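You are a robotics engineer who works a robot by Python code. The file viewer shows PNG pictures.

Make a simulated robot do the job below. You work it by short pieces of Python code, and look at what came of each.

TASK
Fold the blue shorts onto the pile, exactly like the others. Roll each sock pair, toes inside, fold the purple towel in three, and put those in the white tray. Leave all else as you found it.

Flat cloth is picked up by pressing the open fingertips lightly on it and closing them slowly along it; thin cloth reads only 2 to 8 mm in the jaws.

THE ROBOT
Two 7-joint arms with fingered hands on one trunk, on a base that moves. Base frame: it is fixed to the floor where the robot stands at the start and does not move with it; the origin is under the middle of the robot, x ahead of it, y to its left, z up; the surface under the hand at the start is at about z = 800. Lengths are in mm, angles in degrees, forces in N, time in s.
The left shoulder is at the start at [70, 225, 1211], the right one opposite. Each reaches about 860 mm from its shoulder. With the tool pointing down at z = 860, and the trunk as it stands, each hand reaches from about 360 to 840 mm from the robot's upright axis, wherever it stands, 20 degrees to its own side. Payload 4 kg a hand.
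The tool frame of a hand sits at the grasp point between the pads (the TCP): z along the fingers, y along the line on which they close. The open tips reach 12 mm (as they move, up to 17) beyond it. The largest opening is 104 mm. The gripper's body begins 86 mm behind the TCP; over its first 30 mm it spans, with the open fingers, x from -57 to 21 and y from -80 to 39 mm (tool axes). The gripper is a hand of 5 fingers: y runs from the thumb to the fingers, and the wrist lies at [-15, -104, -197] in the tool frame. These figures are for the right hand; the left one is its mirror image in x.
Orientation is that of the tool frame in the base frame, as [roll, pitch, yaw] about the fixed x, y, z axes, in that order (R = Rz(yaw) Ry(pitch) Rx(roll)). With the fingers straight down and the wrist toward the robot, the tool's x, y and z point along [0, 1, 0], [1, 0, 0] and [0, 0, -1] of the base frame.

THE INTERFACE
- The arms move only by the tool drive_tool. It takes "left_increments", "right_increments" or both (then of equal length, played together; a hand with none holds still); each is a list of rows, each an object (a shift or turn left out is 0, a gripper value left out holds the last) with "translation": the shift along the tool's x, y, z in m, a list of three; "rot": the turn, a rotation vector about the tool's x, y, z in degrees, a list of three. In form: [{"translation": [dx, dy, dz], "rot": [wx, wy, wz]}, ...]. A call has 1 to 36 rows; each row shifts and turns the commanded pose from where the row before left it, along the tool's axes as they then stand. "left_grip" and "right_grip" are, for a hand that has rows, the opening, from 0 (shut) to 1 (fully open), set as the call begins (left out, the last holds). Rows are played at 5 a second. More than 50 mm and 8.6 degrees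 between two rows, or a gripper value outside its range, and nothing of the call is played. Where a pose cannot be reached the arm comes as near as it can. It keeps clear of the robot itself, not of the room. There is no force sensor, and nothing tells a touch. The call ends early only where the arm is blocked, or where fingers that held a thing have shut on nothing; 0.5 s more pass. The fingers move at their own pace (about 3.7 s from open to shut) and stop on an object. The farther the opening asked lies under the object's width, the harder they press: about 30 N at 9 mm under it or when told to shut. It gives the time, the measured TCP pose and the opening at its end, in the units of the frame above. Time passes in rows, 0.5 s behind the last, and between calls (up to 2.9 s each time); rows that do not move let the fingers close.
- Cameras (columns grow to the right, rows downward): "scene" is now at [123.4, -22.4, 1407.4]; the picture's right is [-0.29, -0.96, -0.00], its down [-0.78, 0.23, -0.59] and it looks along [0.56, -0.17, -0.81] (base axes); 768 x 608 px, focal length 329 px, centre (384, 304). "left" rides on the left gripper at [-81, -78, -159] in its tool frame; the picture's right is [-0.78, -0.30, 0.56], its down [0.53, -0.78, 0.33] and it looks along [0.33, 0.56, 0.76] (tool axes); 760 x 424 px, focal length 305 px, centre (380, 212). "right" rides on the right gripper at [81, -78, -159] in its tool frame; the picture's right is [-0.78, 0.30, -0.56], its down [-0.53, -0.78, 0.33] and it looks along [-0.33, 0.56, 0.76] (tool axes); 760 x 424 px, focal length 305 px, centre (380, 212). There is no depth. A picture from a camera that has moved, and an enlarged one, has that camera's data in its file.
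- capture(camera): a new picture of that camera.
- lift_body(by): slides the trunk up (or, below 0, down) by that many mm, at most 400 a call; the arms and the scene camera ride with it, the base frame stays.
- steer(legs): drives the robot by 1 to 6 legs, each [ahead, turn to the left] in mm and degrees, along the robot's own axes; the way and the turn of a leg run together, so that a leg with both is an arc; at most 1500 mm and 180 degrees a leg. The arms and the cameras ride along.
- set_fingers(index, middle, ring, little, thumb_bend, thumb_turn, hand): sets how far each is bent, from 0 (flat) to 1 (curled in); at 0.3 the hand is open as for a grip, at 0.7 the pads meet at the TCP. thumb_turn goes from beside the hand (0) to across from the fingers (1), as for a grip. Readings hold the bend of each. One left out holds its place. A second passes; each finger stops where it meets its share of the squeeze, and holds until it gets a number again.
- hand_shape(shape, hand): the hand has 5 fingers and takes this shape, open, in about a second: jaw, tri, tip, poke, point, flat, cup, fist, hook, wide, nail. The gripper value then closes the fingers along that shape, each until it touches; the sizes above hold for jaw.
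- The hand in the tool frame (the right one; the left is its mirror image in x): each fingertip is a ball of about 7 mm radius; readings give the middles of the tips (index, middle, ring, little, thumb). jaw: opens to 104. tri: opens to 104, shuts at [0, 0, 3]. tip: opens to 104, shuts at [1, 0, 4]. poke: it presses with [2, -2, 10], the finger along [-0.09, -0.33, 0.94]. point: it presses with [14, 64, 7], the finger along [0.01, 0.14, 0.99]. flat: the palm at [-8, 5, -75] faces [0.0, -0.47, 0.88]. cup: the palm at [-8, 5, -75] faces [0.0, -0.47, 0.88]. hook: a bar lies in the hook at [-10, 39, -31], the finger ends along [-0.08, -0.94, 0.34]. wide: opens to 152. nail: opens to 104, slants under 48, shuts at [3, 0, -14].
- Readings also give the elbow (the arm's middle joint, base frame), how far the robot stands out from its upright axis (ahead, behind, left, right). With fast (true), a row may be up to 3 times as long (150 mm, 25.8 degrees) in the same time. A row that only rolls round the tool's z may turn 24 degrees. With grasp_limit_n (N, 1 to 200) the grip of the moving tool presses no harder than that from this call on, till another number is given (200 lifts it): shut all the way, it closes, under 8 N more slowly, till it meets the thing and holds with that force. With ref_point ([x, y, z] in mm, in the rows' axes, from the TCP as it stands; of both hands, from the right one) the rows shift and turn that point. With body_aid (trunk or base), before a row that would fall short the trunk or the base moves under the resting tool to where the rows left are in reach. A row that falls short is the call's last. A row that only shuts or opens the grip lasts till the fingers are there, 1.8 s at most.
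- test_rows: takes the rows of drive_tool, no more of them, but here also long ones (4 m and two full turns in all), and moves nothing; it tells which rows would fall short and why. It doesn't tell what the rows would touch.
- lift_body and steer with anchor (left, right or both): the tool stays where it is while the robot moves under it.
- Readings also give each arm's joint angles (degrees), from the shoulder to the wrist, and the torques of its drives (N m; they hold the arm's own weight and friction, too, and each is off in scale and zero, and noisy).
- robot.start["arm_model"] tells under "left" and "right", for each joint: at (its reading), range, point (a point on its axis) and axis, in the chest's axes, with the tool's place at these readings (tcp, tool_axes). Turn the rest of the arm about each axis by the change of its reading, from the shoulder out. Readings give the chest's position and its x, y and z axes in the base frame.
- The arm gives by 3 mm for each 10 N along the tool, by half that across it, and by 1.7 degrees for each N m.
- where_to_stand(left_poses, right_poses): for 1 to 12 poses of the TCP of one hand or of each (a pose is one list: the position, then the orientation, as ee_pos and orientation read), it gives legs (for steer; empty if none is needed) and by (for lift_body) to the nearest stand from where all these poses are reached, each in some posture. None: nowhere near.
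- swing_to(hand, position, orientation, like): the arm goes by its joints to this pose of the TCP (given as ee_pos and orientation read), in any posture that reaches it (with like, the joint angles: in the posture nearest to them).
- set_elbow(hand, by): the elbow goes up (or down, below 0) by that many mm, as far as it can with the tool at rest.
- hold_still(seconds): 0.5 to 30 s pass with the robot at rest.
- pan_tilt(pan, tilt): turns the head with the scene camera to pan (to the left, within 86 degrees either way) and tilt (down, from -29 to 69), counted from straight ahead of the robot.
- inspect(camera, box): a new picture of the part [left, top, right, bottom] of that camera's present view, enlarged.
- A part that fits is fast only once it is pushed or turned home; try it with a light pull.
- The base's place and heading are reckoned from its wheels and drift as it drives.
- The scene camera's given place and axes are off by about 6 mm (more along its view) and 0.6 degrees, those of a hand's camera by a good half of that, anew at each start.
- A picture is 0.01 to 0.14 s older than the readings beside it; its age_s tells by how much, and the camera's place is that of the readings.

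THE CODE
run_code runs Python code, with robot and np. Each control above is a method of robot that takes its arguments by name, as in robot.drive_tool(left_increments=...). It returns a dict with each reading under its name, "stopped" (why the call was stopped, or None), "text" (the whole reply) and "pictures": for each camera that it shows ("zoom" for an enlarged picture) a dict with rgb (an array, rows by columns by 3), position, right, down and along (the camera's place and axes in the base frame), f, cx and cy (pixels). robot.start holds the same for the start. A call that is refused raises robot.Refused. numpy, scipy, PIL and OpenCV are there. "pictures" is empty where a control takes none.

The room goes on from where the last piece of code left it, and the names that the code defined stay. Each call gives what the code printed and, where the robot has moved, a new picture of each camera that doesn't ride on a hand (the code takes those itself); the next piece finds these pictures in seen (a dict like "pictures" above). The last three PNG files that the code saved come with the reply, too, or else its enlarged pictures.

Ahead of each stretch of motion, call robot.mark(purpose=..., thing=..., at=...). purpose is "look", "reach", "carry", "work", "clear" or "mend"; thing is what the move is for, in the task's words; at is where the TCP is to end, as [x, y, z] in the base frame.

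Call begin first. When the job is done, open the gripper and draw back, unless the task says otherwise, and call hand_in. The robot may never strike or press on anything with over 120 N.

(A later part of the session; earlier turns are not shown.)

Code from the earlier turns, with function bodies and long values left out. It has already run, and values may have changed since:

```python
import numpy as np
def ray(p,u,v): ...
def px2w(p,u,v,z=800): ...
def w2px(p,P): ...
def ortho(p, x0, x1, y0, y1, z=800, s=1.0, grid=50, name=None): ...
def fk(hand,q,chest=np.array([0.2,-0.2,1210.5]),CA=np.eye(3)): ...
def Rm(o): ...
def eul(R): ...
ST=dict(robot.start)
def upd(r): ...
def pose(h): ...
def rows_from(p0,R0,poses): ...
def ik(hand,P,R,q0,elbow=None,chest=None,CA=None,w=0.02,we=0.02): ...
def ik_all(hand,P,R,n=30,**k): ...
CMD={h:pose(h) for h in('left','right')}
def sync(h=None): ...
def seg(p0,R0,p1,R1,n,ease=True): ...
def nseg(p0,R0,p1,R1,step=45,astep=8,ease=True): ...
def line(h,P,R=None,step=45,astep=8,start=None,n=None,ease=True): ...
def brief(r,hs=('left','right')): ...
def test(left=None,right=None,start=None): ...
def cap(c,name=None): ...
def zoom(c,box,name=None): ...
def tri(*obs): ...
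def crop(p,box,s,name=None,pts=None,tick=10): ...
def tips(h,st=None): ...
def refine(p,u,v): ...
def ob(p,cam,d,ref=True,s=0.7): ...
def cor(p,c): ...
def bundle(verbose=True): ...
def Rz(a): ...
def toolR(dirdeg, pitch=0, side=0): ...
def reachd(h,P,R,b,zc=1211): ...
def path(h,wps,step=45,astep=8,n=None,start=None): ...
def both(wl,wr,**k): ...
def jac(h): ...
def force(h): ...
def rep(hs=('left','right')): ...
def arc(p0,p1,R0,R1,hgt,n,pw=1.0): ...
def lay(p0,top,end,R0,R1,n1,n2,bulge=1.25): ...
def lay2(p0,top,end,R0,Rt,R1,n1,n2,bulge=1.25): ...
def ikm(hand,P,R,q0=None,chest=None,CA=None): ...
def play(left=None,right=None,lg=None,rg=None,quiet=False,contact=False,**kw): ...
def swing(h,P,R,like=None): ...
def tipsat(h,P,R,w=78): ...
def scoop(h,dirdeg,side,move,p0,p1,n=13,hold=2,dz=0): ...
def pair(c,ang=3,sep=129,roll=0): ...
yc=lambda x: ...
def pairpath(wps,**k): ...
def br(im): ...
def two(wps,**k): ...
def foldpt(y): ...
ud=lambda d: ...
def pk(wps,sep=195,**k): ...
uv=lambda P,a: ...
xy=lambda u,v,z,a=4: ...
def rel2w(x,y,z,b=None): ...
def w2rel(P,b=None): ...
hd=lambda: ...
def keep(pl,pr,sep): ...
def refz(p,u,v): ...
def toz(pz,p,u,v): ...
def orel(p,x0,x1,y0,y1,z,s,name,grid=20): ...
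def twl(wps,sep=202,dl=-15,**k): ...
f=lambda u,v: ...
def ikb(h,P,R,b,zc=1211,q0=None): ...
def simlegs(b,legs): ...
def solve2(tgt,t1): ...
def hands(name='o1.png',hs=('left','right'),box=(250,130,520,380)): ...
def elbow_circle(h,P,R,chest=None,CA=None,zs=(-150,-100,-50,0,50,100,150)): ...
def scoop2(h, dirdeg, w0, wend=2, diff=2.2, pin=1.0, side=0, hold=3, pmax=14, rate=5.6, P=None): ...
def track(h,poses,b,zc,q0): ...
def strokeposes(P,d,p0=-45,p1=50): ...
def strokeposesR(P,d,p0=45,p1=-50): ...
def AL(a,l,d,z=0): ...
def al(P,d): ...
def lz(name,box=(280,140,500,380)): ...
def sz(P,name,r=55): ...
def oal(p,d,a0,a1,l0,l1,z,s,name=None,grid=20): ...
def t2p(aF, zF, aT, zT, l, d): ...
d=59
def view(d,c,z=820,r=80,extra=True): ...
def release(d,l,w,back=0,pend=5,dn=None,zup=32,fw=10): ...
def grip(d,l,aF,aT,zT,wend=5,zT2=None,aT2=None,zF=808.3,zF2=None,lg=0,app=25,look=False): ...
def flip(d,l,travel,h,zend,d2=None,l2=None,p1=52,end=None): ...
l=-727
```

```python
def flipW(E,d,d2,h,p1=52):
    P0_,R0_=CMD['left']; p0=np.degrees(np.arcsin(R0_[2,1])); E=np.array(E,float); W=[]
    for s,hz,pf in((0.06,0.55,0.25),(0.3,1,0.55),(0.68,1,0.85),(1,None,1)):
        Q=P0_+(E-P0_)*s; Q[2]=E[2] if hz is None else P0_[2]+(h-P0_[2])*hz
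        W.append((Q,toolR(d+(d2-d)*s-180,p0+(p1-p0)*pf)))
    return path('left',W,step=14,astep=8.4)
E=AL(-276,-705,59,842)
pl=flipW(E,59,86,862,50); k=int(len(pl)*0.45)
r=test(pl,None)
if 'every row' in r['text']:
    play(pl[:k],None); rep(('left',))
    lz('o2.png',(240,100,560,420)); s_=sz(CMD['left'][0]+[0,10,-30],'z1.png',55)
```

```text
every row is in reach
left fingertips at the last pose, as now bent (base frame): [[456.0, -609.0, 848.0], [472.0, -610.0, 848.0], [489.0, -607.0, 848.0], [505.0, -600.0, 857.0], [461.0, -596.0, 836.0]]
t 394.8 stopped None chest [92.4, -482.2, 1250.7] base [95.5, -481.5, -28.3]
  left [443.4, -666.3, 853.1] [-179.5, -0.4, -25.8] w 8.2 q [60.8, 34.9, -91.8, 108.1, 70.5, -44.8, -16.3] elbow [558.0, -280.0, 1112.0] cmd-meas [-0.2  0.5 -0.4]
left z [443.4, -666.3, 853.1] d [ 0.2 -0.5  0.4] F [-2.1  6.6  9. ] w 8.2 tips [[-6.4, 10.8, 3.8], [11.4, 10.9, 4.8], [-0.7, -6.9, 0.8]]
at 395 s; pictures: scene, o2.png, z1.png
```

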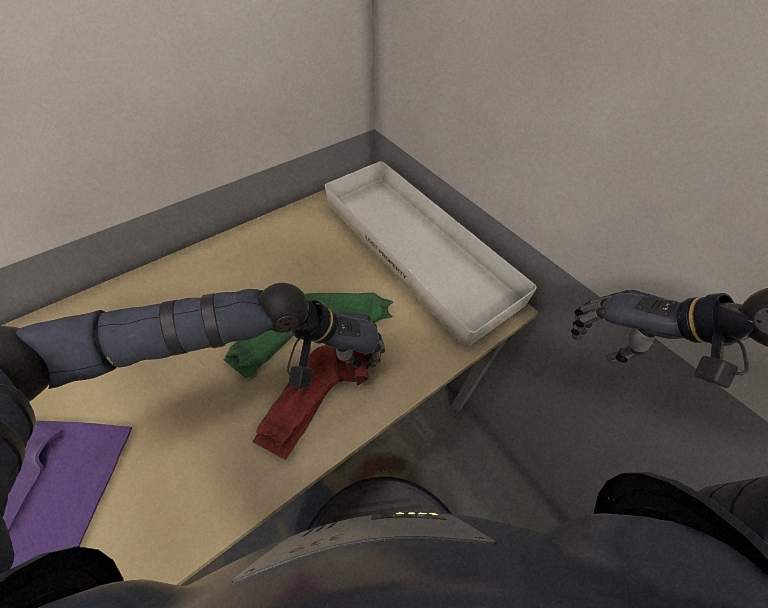

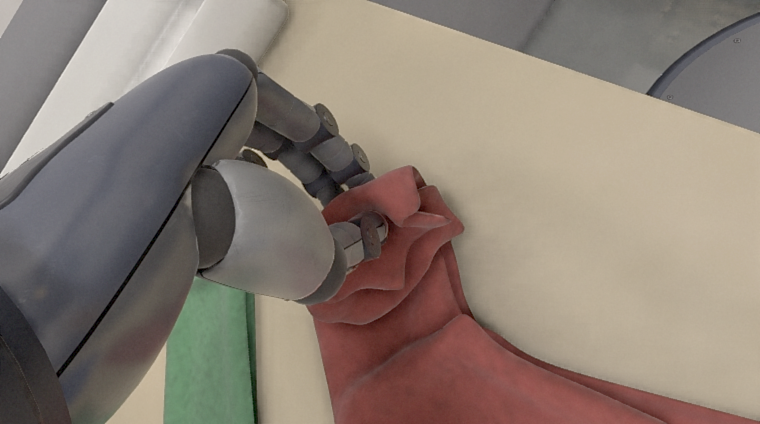

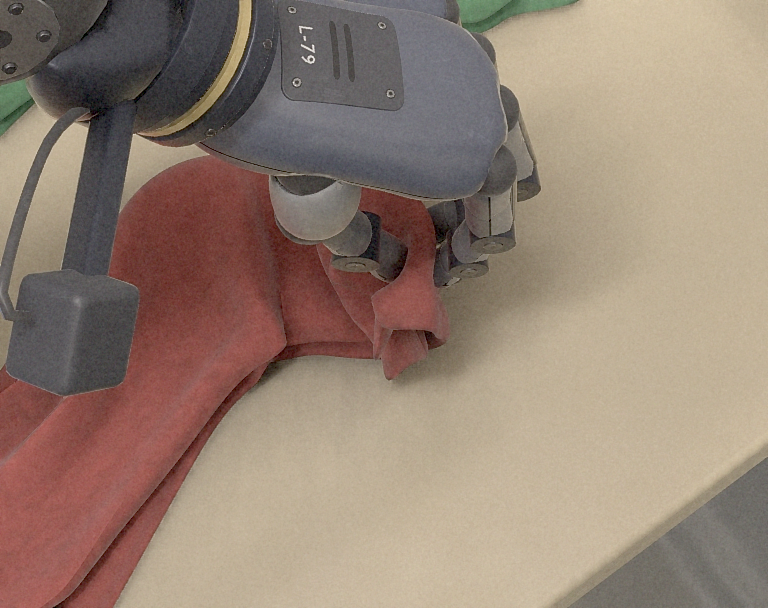

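```python
play(pl[k:],None); rep(('left',))
lz('o2.png',(240,100,560,420)); s_=sz(CMD['left'][0]+[0,0,-20],'z1.png',55)
oal(s_,86,-680,-520,-580,-420,822,3,'o1.png'); print(al(CMD['left'][0],86))
```

```text
t 397.0 stopped None chest [92.3, -481.6, 1250.7] base [95.5, -481.5, -28.3]
  left [461.8, -599.4, 841.0] [129.8, 0.3, -3.9] w 6.5 q [-5.9, 41.1, -34.0, 101.5, 141.9, -33.7, -116.7] elbow [350.0, -128.0, 994.0] cmd-meas [ 0.4 -0.3  1. ]
left z [461.8, -599.4, 841.0] d [-0.4  0.3 -1. ] F [ 11.4 -27.4  -5.3] w 6.5 tips [[-7.5, 11.2, 4.0], [11.4, 10.9, 4.8], [-0.5, -6.2, 0.5]]
[-566.  -502.9]
at 397 s; pictures: scene, o2.png, z1.png, o1.png
```

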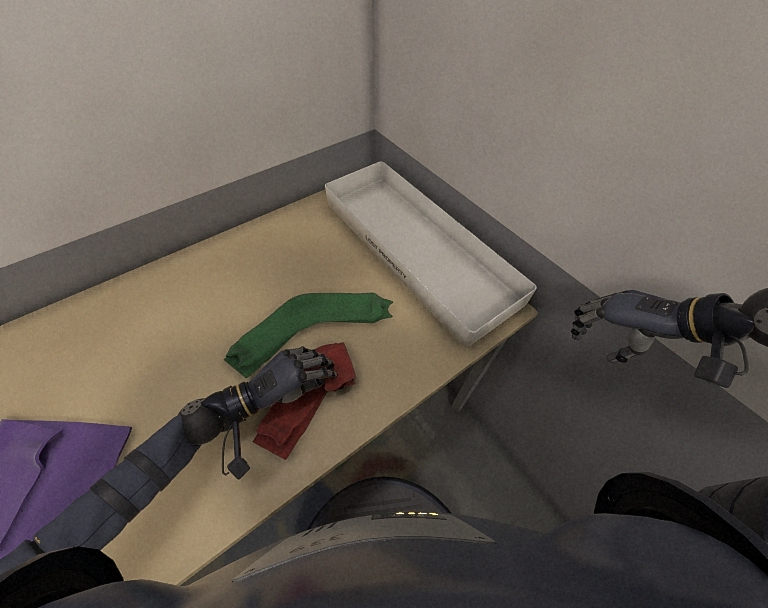

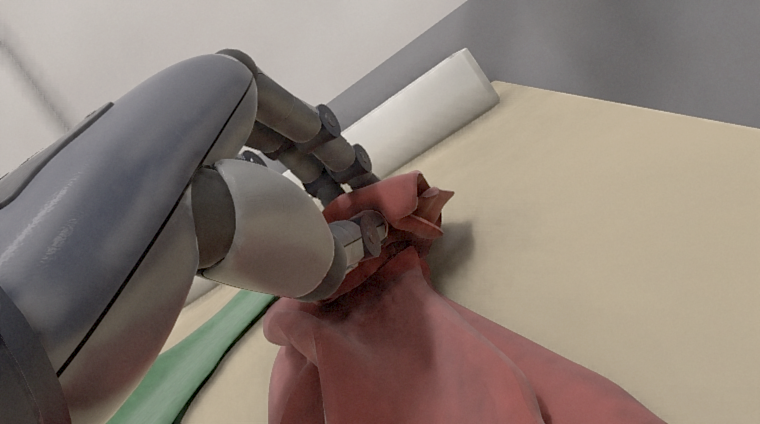

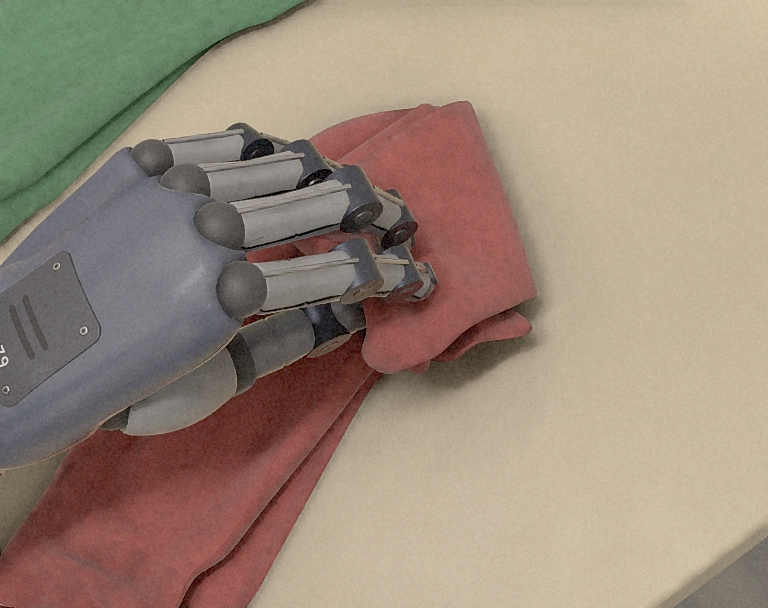

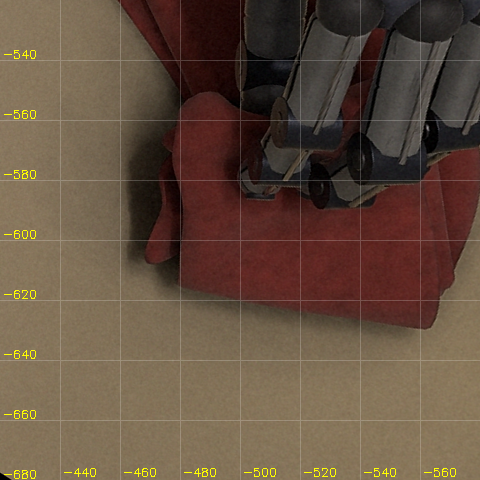

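```python
d=86; a0,l=al(CMD['left'][0],d)
play(line('left',AL(a0-9,l,d,835),n=3),None,quiet=True)
release(d,l,50,pend=0,zup=36,fw=8)
s_,za=view(d,AL(-575,-515,d,825),z=825)
```

```text
every row is in reach
left fingertips at the last pose, as now bent (base frame): [[454.0, -614.0, 867.0], [472.0, -616.0, 867.0], [489.0, -611.0, 870.0], [503.0, -614.0, 883.0], [461.0, -598.0, 870.0]]
t 401.9 stopped None chest [92.4, -482.1, 1250.4] base [95.5, -481.5, -28.3]
  left [461.9, -604.5, 870.5] [180.0, -0.2, -3.8] w 49.0 q [21.5, 38.3, -47.5, 122.8, 47.7, -67.5, -8.1] elbow [449.0, -198.0, 1006.0] cmd-meas [-0.   0.6  0.5]
at 402 s; pictures: scene, o1.png, z1.png, z2.png
```

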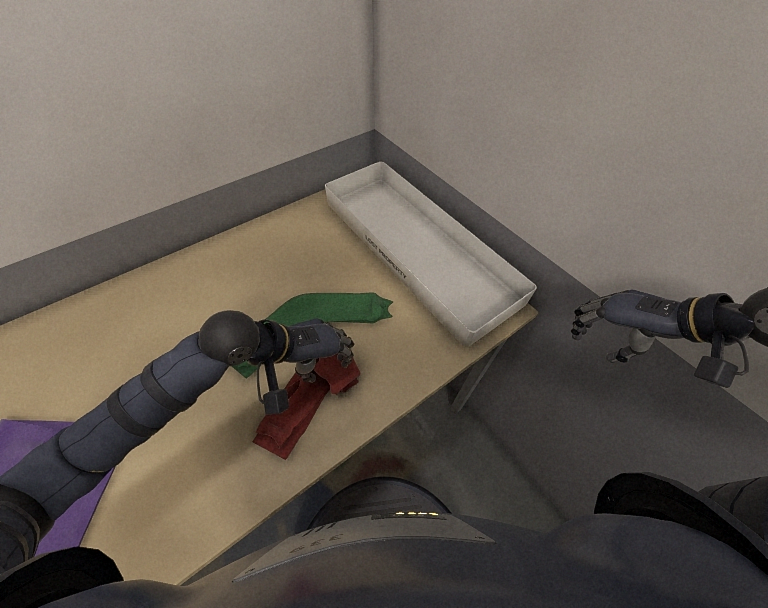

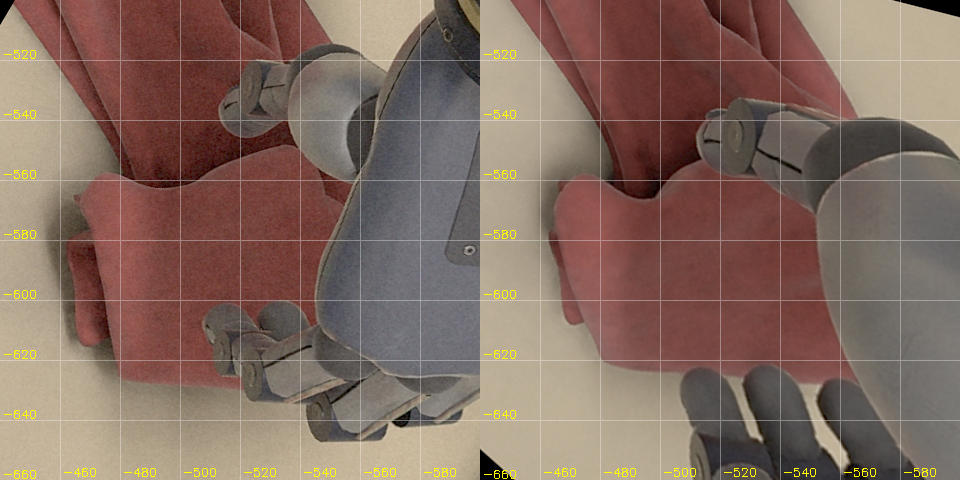

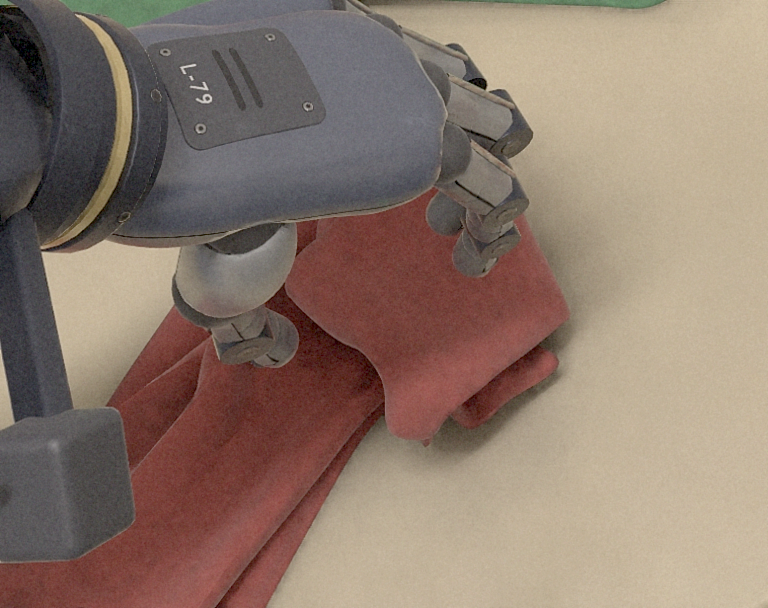

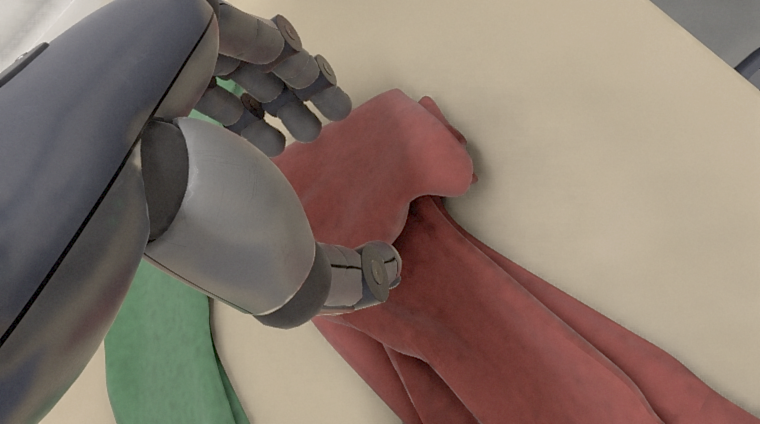

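```python
s2=cor(zoom('scene',[230,320,390,480]),'scene')
ortho(s2,340,580,-700,-400,808,3,20,'o2.png')
(pg,w0,pp)=t2p(-637,808.3,-585,828,-515,86); print(w0,pp)
(pe,w1,pp)=t2p(-603,808.3,-585,828,-515,86); print(w1,pp)
sv=CMD['left']; 
pl=path('left',[(pg[0]+[0,0,25],pg[1]),pg,pe],step=14)
CMD['left']=pe; pl+=flipW([446,-533,852],86,118,878,50); CMD['left']=sv
r=test(pl,None)
o=track('left',pl[::3],ST['robot x, y, heading'],1250,ST['left_joint angles'])
for x in o: print(x)
```

```text
41.00656436069398 -20.749000177809258
12.085014521262712 -47.58188029525962
every row is in reach
left fingertips at the last pose, as now bent (base frame): [[452.0, -557.0, 874.0], [467.0, -549.0, 874.0], [481.0, -539.0, 877.0], [490.0, -524.0, 886.0], [437.0, -516.0, 824.0]]
(array([ 23,  36, -49, 122,  47, -71,  -7]), np.float64(0.0), array([ 456., -213., 1002.]), 22)
(array([ 32,  26, -55, 112,  44, -84,  -4]), np.float64(0.0), array([ 474., -283.,  997.]), 31)
(array([ 35,  22, -61, 103,  43, -85,  -3]), np.float64(0.0), array([ 481., -312., 1000.]), 30)
(array([ 59,  17, -89,  92,  61, -85,  11]), np.float64(0.0), array([ 544., -380., 1087.]), 30)
(array([ 65,  15, -96,  89,  67, -85,  13]), np.float64(0.0), array([ 552., -399., 1111.]), 30)
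(array([ 64,  26, -92, 104,  61, -75,  16]), np.float64(0.0), array([ 565., -334., 1114.]), 40)
(array([ 56,  42, -87, 120,  48, -59,  22]), np.float64(0.0), array([ 552., -237., 1108.]), 24)
(array([ 36,  57, -77, 130,  20, -37,  34]), np.float64(0.0), array([ 493., -137., 1093.]), 14)
(array([-17,  51, -34, 129,  -4, -12,  33]), np.float64(0.0), array([ 341.,  -74., 1039.]), 15)
(array([-35,  36, -19, 122,  -9,   7,  24]), np.float64(0.0), array([ 230.,  -83., 1018.]), 22)
at 402 s; pictures: scene, o2.png
```

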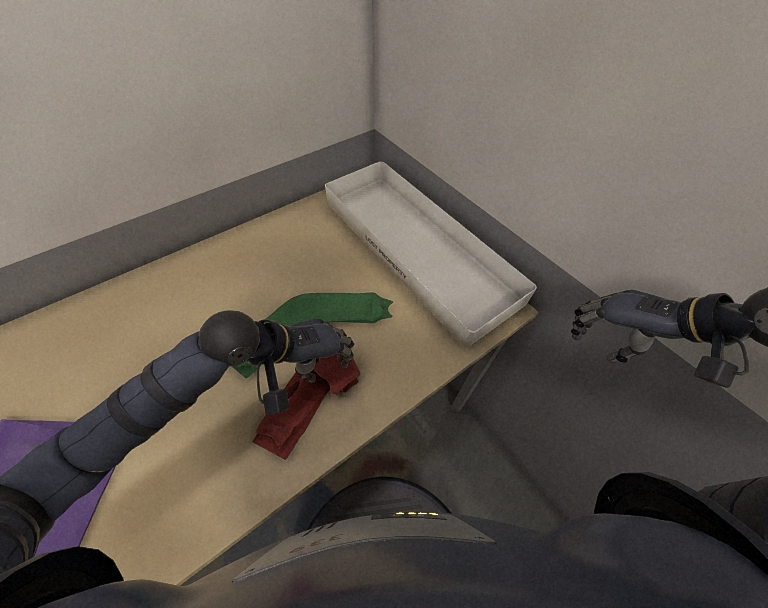

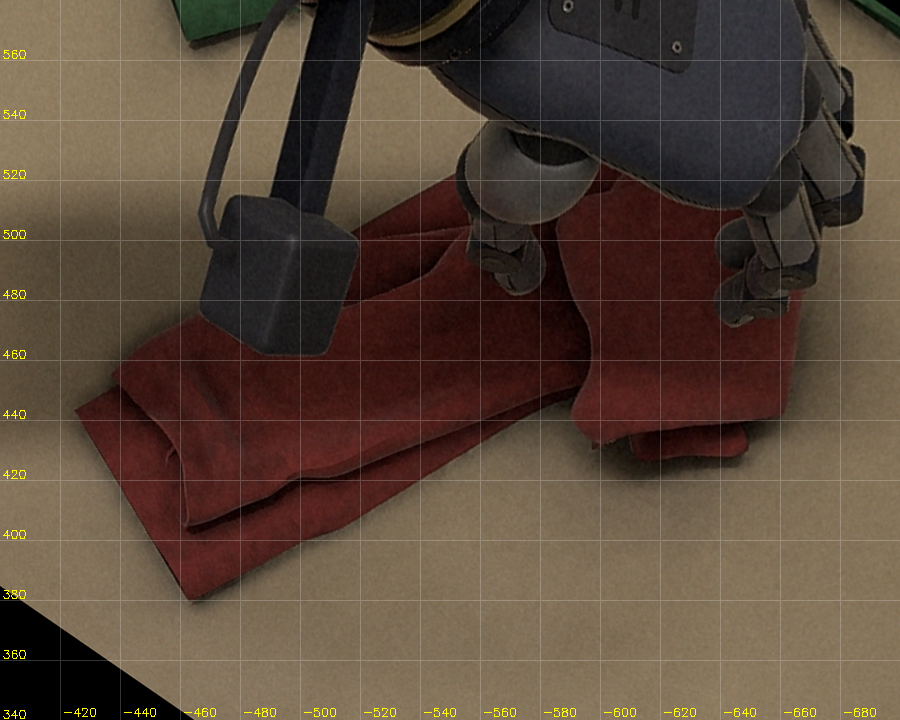

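```python
d=86;l=-512
if grip(d,l,-638,-588,828,wend=14,zT2=828,app=30):
    lz('o1.png',(240,100,560,420))
    pl=flipW([456,-535,850],86,110,876,50); k=int(len(pl)*0.42)
    r=test(pl,None)
    if 'every row' in r['text']:
        play(pl[:k],None); rep(('left',))
        lz('o2.png',(240,100,560,420)); s_=sz(CMD['left'][0]+[0,10,-30],'z1.png',60)
```

```text
w0 39 p -22
every row is in reach
left fingertips at the last pose, as now bent (base frame): [[461.0, -655.0, 796.0], [478.0, -656.0, 796.0], [495.0, -661.0, 798.0], [509.0, -671.0, 806.0], [470.0, -608.0, 842.0]]
left z [467.6, -648.9, 821.4] d [-0.3 -0.3 -0.2] F [1.9 2.6 7. ] w 38.5 tips [[-5.8, 25.7, 4.7], [10.5, 26.3, 3.6], [0.0, -28.1, 2.5]]
left z [468.7, -635.8, 820.7] d [-0.1 -0.6 -0.1] F [3.7 1.7 4.6] w 0.0 tips [[-7.3, 4.0, 5.0], [10.2, 4.3, 5.2], [-0.8, -14.1, 3.6]]
every row is in reach
left fingertips at the last pose, as now bent (base frame): [[451.0, -543.0, 850.0], [468.0, -538.0, 850.0], [482.0, -526.0, 849.0], [493.0, -513.0, 859.0], [453.0, -530.0, 837.0]]
t 408.8 stopped None chest [92.4, -481.9, 1250.6] base [95.5, -481.5, -28.3]
  left [465.4, -613.8, 866.2] [-177.4, -0.2, 1.2] w 0.0 q [25.6, 37.0, -52.4, 121.5, 43.1, -69.1, 0.8] elbow [462.0, -213.0, 1010.0] cmd-meas [ 0.7 -0.4  0.4]
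left z [465.4, -613.8, 866.2] d [-0.7  0.4 -0.4] F [ 3.5 -6.9  4.5] w 0.0 tips [[-7.2, 5.4, 4.5], [10.2, 4.3, 5.2], [-1.2, -12.3, 3.8]]
at 409 s; pictures: scene, o1.png, o2.png, z1.png
```

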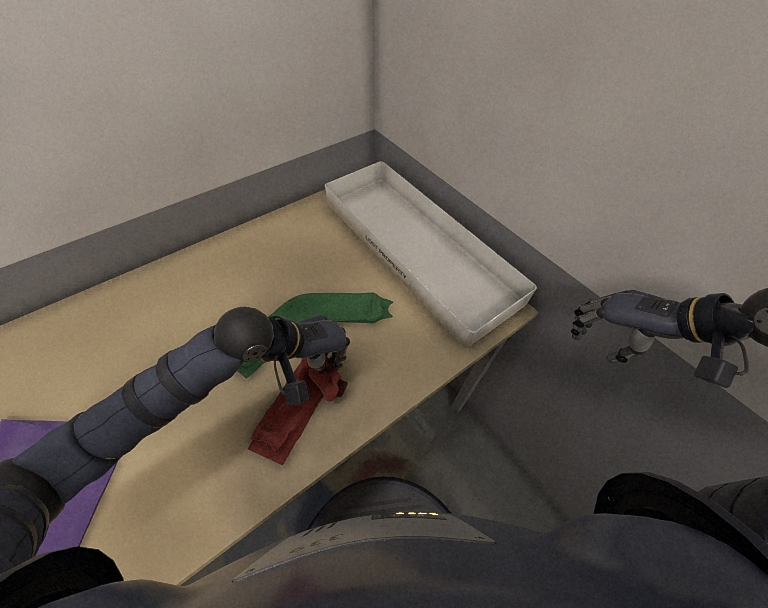

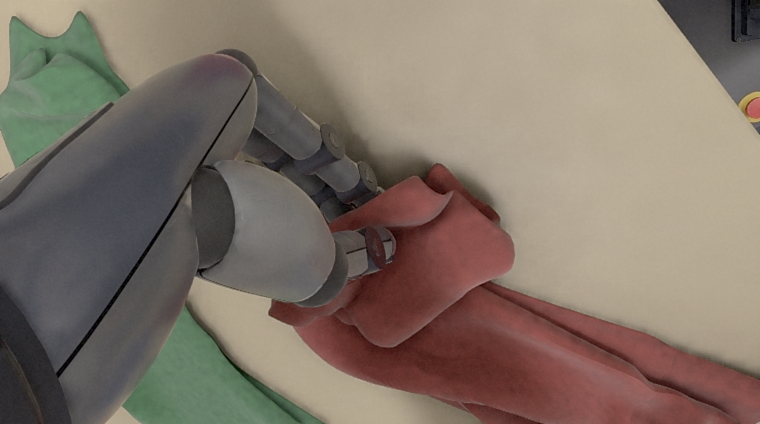

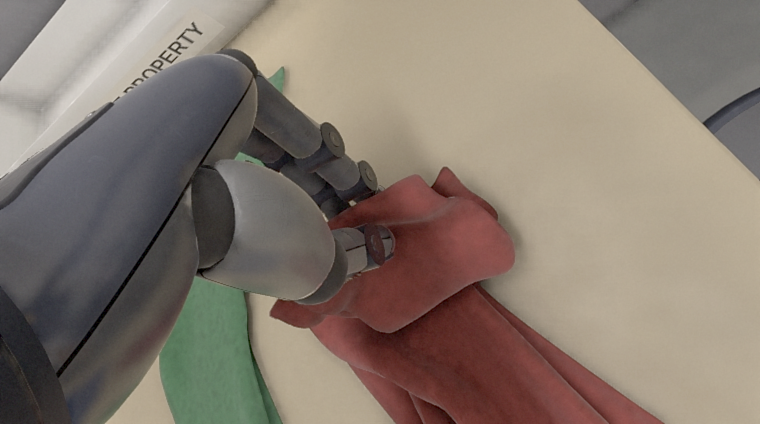

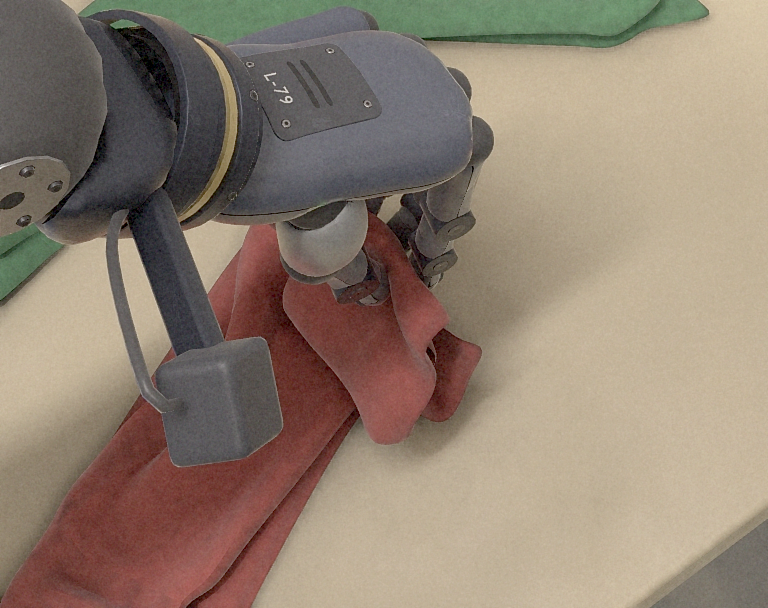

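```python
play(pl[k:],None); rep(('left',))
lz('o2.png',(240,100,560,420)); s_=sz(CMD['left'][0]+[0,0,-20],'z1.png',65)
print(al(CMD['left'][0],110)); oal(s_,110,-760,-560,-340,-160,825,3,'o1.png'); 
```

```text
t 411.8 stopped None chest [92.4, -481.7, 1250.6] base [95.5, -481.5, -28.3]
  left [455.9, -534.7, 849.6] [129.8, -0.1, 20.0] w 0.0 q [-25.8, 48.3, -31.3, 114.6, 26.1, 21.2, -3.5] elbow [300.0, -66.0, 1039.0] cmd-meas [ 0.1 -0.3  0.4]
left z [455.9, -534.7, 849.6] d [-0.1  0.3 -0.4] F [ 23.7 -45.9 -15.6] w 0.0 tips [[-6.7, 6.5, 5.3], [10.2, 4.3, 5.2], [0.3, -12.4, 3.9]]
[-658.7 -245.5]
at 412 s; pictures: scene, o2.png, z1.png, o1.png
```

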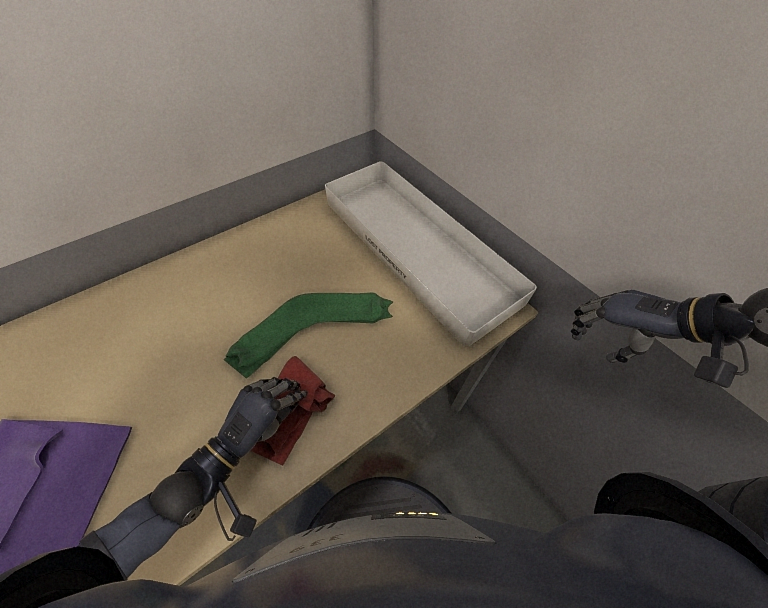

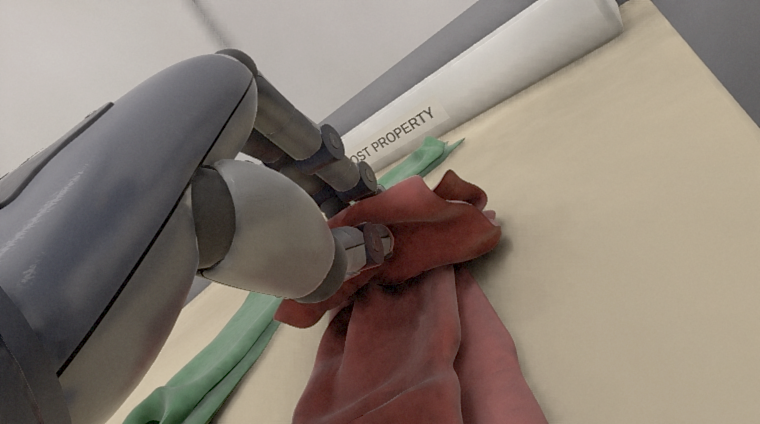

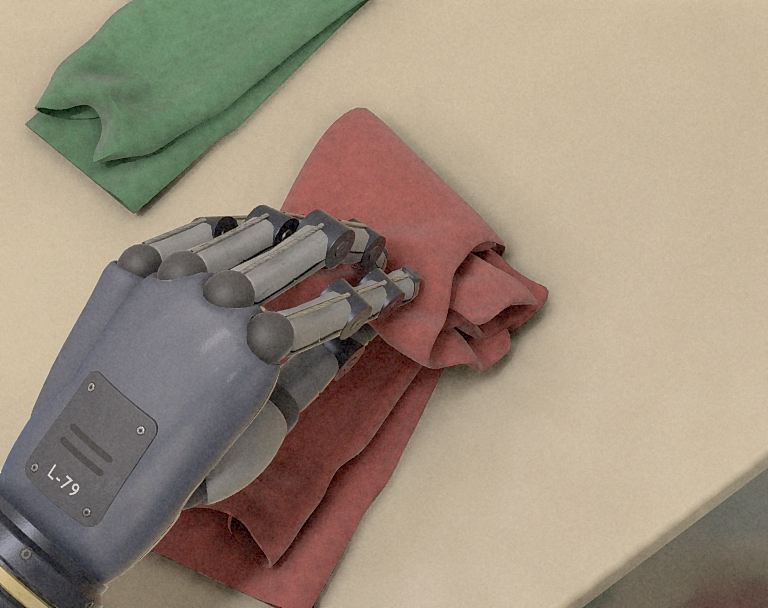

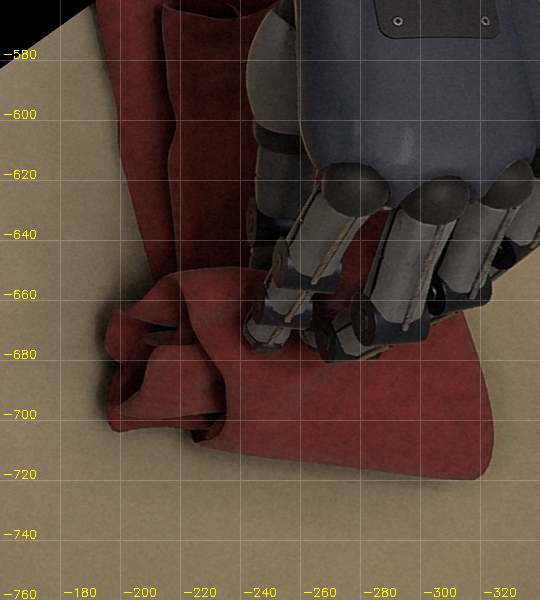

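```python
d=110; a0,l=al(CMD['left'][0],d)
play(line('left',AL(a0-2,l,d,842),n=2),None,quiet=True)
release(d,l,60,pend=0,zup=42,fw=8,back=25)
s_,za=view(d,AL(-665,-255,d,828),z=828,r=100)
```

```text
every row is in reach
left fingertips at the last pose, as now bent (base frame): [[459.0, -564.0, 879.0], [475.0, -557.0, 879.0], [490.0, -546.0, 883.0], [504.0, -543.0, 896.0], [459.0, -544.0, 880.0]]
t 415.9 stopped None chest [92.3, -481.6, 1250.6] base [95.5, -481.5, -28.3]
  left [463.3, -556.4, 884.6] [179.8, 0.1, 20.0] w 59.8 q [1.3, 33.9, -29.7, 134.9, 28.7, -76.8, 6.2] elbow [364.0, -172.0, 972.0] cmd-meas [ 0.3  0.5 -0.6]
at 416 s; pictures: scene, o1.png, z1.png, z2.png
```

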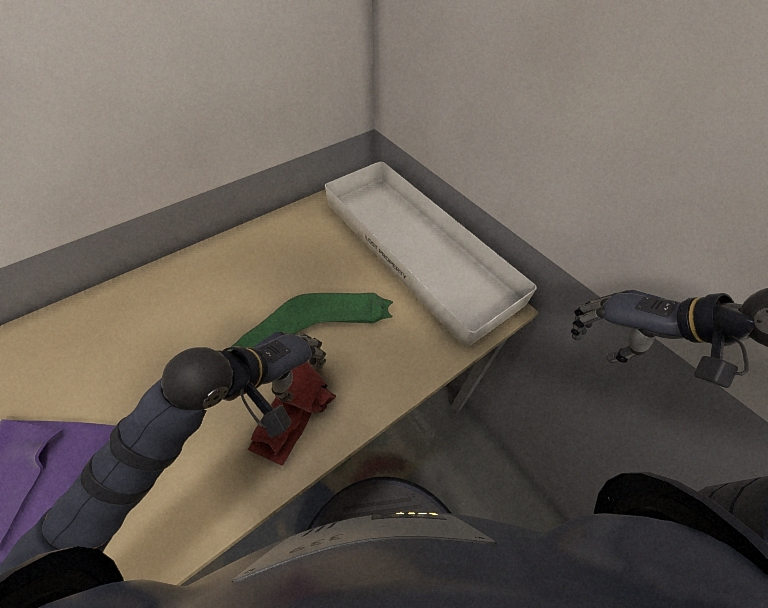

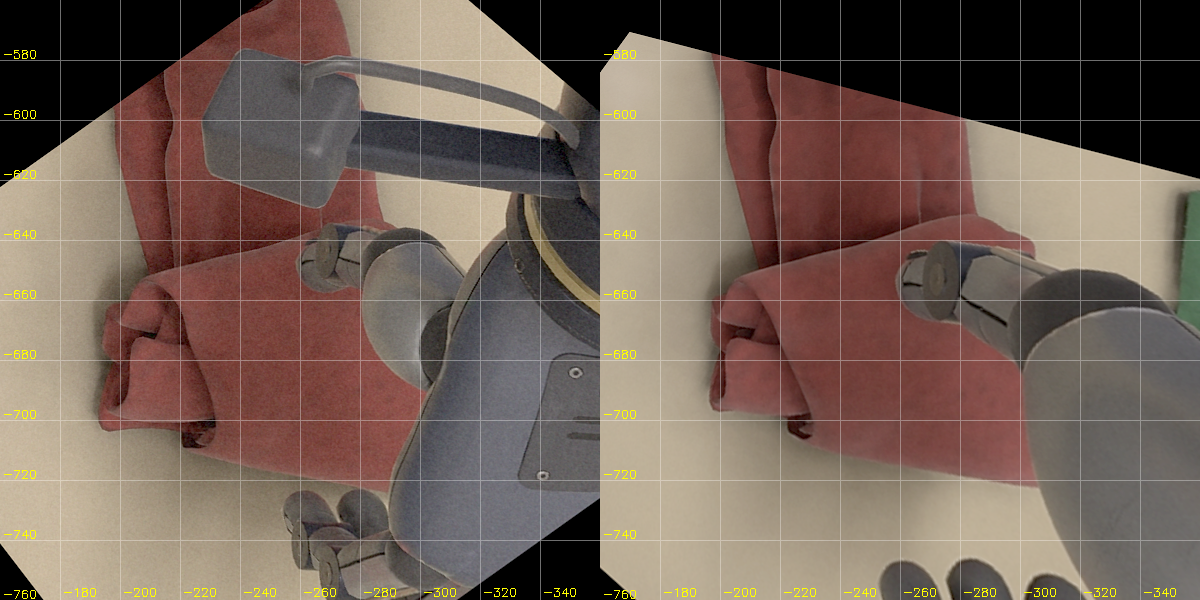

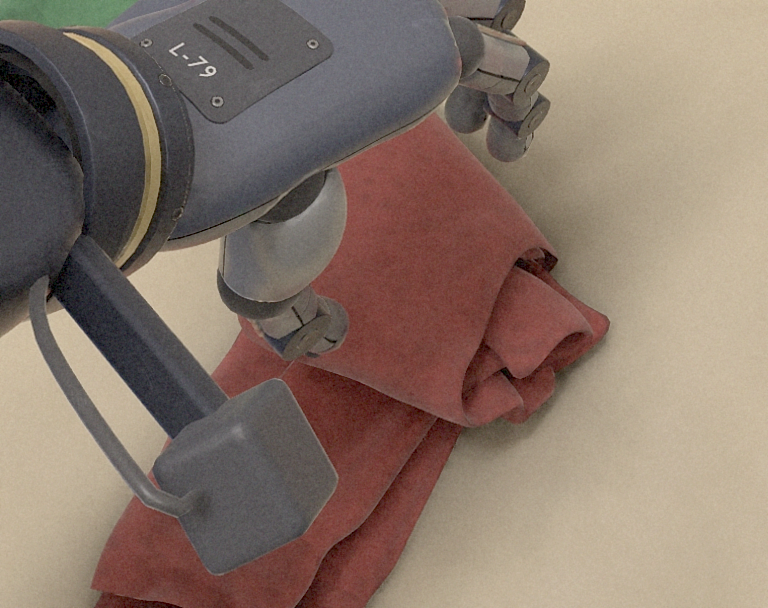

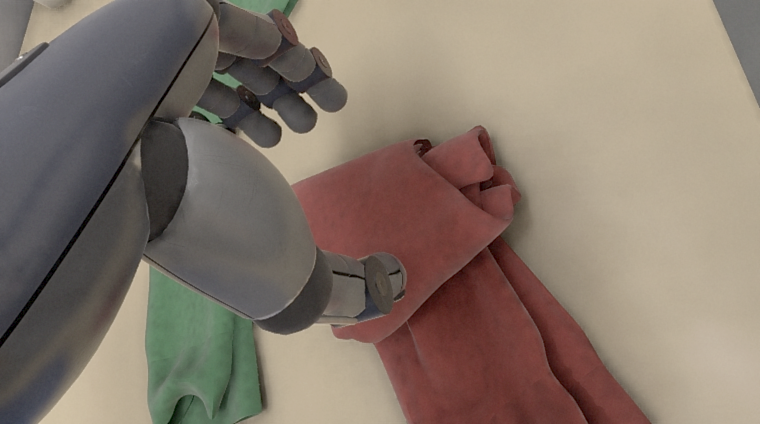

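```python
d=110;l=-243
if grip(d,l,-729,-668,830,wend=18,zT2=829,app=32):
    lz('o1.png',(240,100,560,420)); print(al(CMD['left'][0],d))
    pl=flipW(AL(-572,-246,110,856),110,112,884,50); k=int(len(pl)*0.42)
    r=test(pl,None)
    if 'every row' in r['text']:
        play(pl[:k],None); rep(('left',))
        lz('o2.png',(240,100,560,420)); s_=sz(CMD['left'][0]+[0,10,-30],'z1.png',65)
```

```text
w0 50 p -20
every row is in reach
left fingertips at the last pose, as now bent (base frame): [[465.0, -585.0, 795.0], [481.0, -579.0, 795.0], [498.0, -576.0, 798.0], [514.0, -580.0, 807.0], [451.0, -529.0, 843.0]]
left z [467.4, -574.7, 822.4] d [-0.3 -0.3 -0.2] F [ 8.4 -5.1  5.7] w 49.8 tips [[-5.6, 31.4, 3.7], [11.5, 31.9, 3.7], [-0.2, -33.2, 3.4]]
left z [462.3, -559.2, 821.9] d [ 0.4 -0.6  0.4] F [ 7.5 -3.7  5.9] w 0.0 tips [[-6.2, 5.2, 5.2], [10.8, 3.3, 6.6], [0.1, -20.6, 4.1]]
[-682.9 -243. ]
every row is in reach
left fingertips at the last pose, as now bent (base frame): [[422.0, -460.0, 855.0], [440.0, -454.0, 855.0], [452.0, -444.0, 855.0], [463.0, -429.0, 864.0], [424.0, -444.0, 838.0]]
t 422.7 stopped None chest [92.5, -481.8, 1250.6] base [95.5, -481.5, -28.3]
  left [455.2, -539.2, 869.3] [-175.7, 0.2, 20.5] w 0.0 q [0.5, 35.2, -30.8, 134.6, 28.4, -79.2, 7.5] elbow [363.0, -165.0, 975.0] cmd-meas [ 0.6 -1.   0.1]
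left z [455.2, -539.2, 869.3] d [-0.6  1.  -0.1] F [ 12.  -15.1   1.9] w 0.0 tips [[-6.2, 5.2, 5.2], [9.3, 4.8, 5.9], [-1.0, -18.3, 3.9]]
at 423 s; pictures: scene, o1.png, o2.png, z1.png
```

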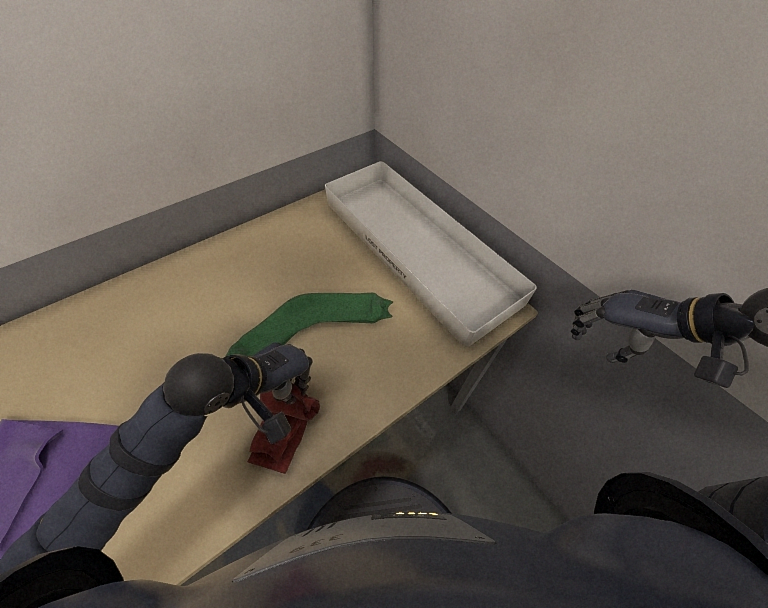

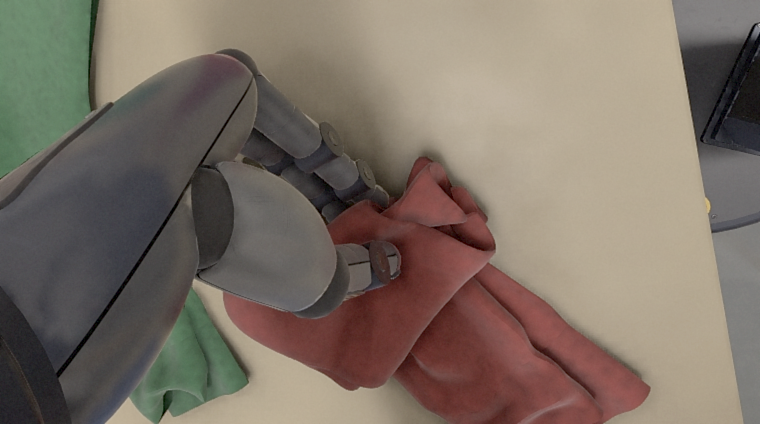

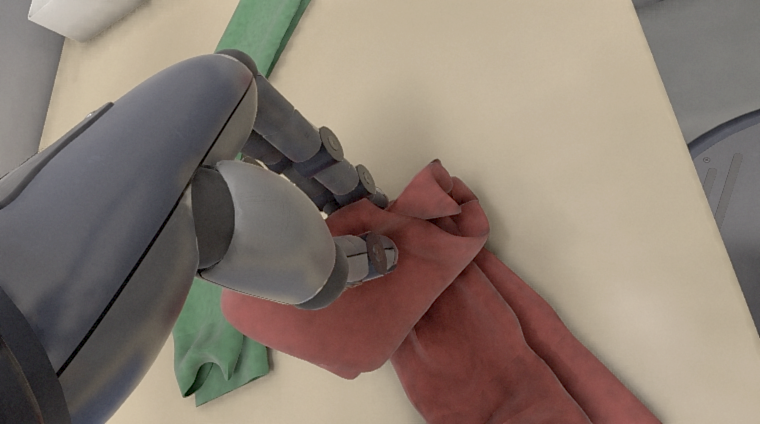

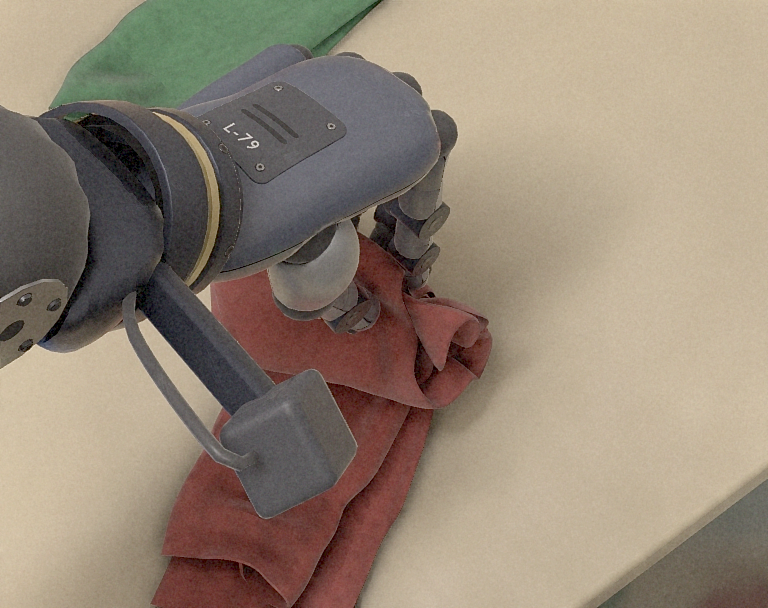

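```python
play(pl[k:],None); rep(('left',))
lz('o2.png',(240,100,560,420)); s_=sz(CMD['left'][0]+[0,0,-20],'z1.png',70)
print(al(CMD['left'][0],110)); oal(s_,110,-700,-500,-340,-140,828,3,'o1.png'); 
```

```text
t 426.1 stopped None chest [92.4, -481.6, 1250.6] base [95.5, -481.5, -28.3]
  left [427.2, -453.1, 855.5] [129.8, 0.0, 21.9] w 0.0 q [-47.0, 52.4, -17.2, 116.8, 20.7, 32.6, 0.7] elbow [261.0, -24.0, 1096.0] cmd-meas [-0.4 -0.3  0.5]
left z [427.2, -453.1, 855.5] d [ 0.4  0.3 -0.5] F [ 31.2 -62.2 -29.3] w 0.0 tips [[-6.2, 5.2, 5.2], [10.4, 5.4, 7.1], [-0.2, -16.9, 4.2]]
[-572. -246.]
at 427 s; pictures: scene, o2.png, z1.png, o1.png
```

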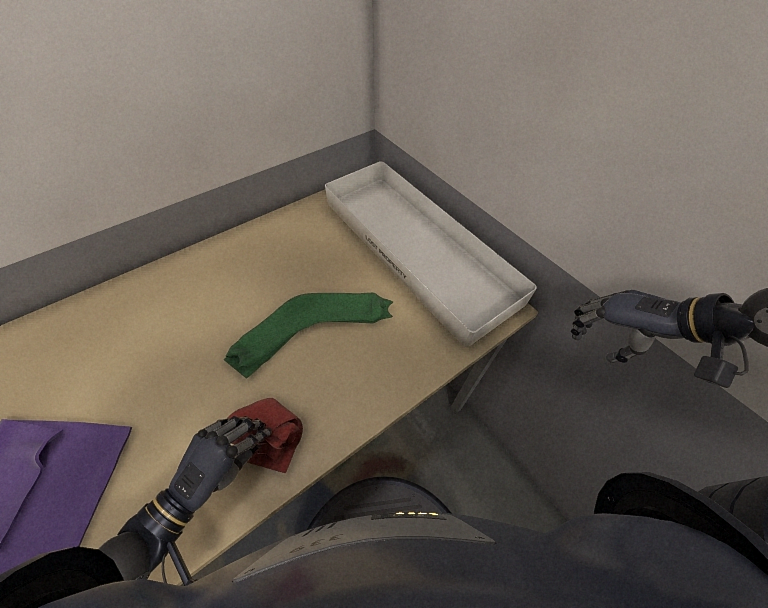

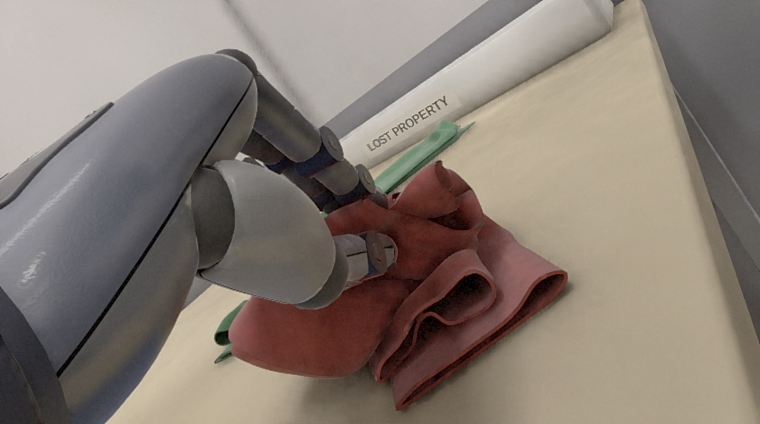

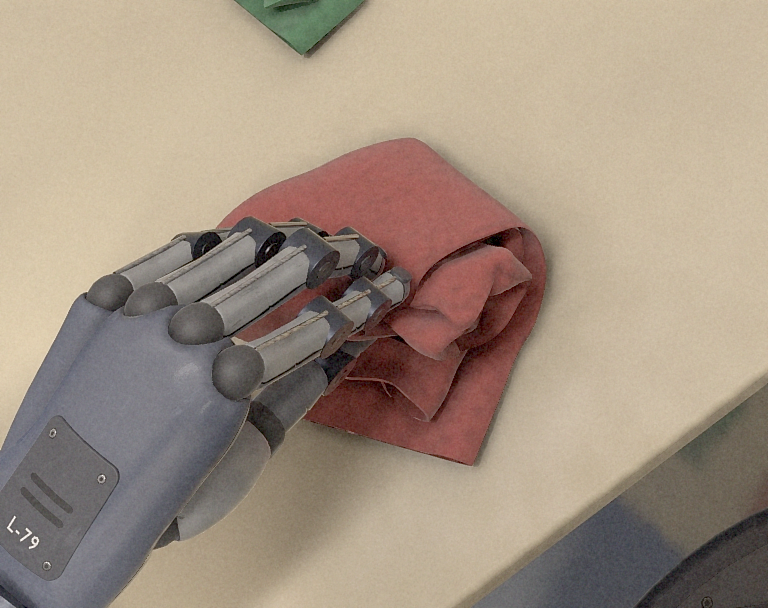

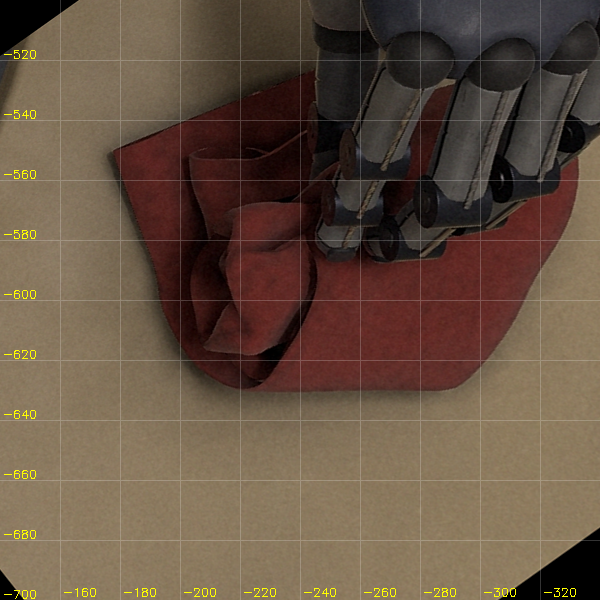

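```python
E=AL(-562,-226,110,848); d=122
pl=path('left',[(E,toolR(d-180,48))],step=7)
r=test(pl,None)
if 'every row' in r['text']:
    play(pl,None); lz('o2.png',(240,100,560,420)); s_=sz(CMD['left'][0]+[0,0,-20],'z1.png',70)
    print(al(CMD['left'][0],122)); ortho(s_,330,530,-560,-360,828,3,20,'o1.png')
```

```text
every row is in reach
left fingertips at the last pose, as now bent (base frame): [[404.0, -459.0, 848.0], [417.0, -453.0, 847.0], [429.0, -437.0, 848.0], [436.0, -421.0, 857.0], [400.0, -444.0, 833.0]]
t 430.8 stopped None chest [92.1, -481.6, 1250.6] base [95.5, -481.5, -28.3]
  left [404.5, -450.7, 848.0] [131.9, -0.1, 31.9] w 0.0 q [-54.7, 40.0, -13.6, 119.8, 21.6, 28.4, -8.4] elbow [185.0, -39.0, 1087.0] cmd-meas [ 0.1 -0.1  0. ]
[-596.7 -104.2]
at 431 s; pictures: scene, o2.png, z1.png, o1.png
```

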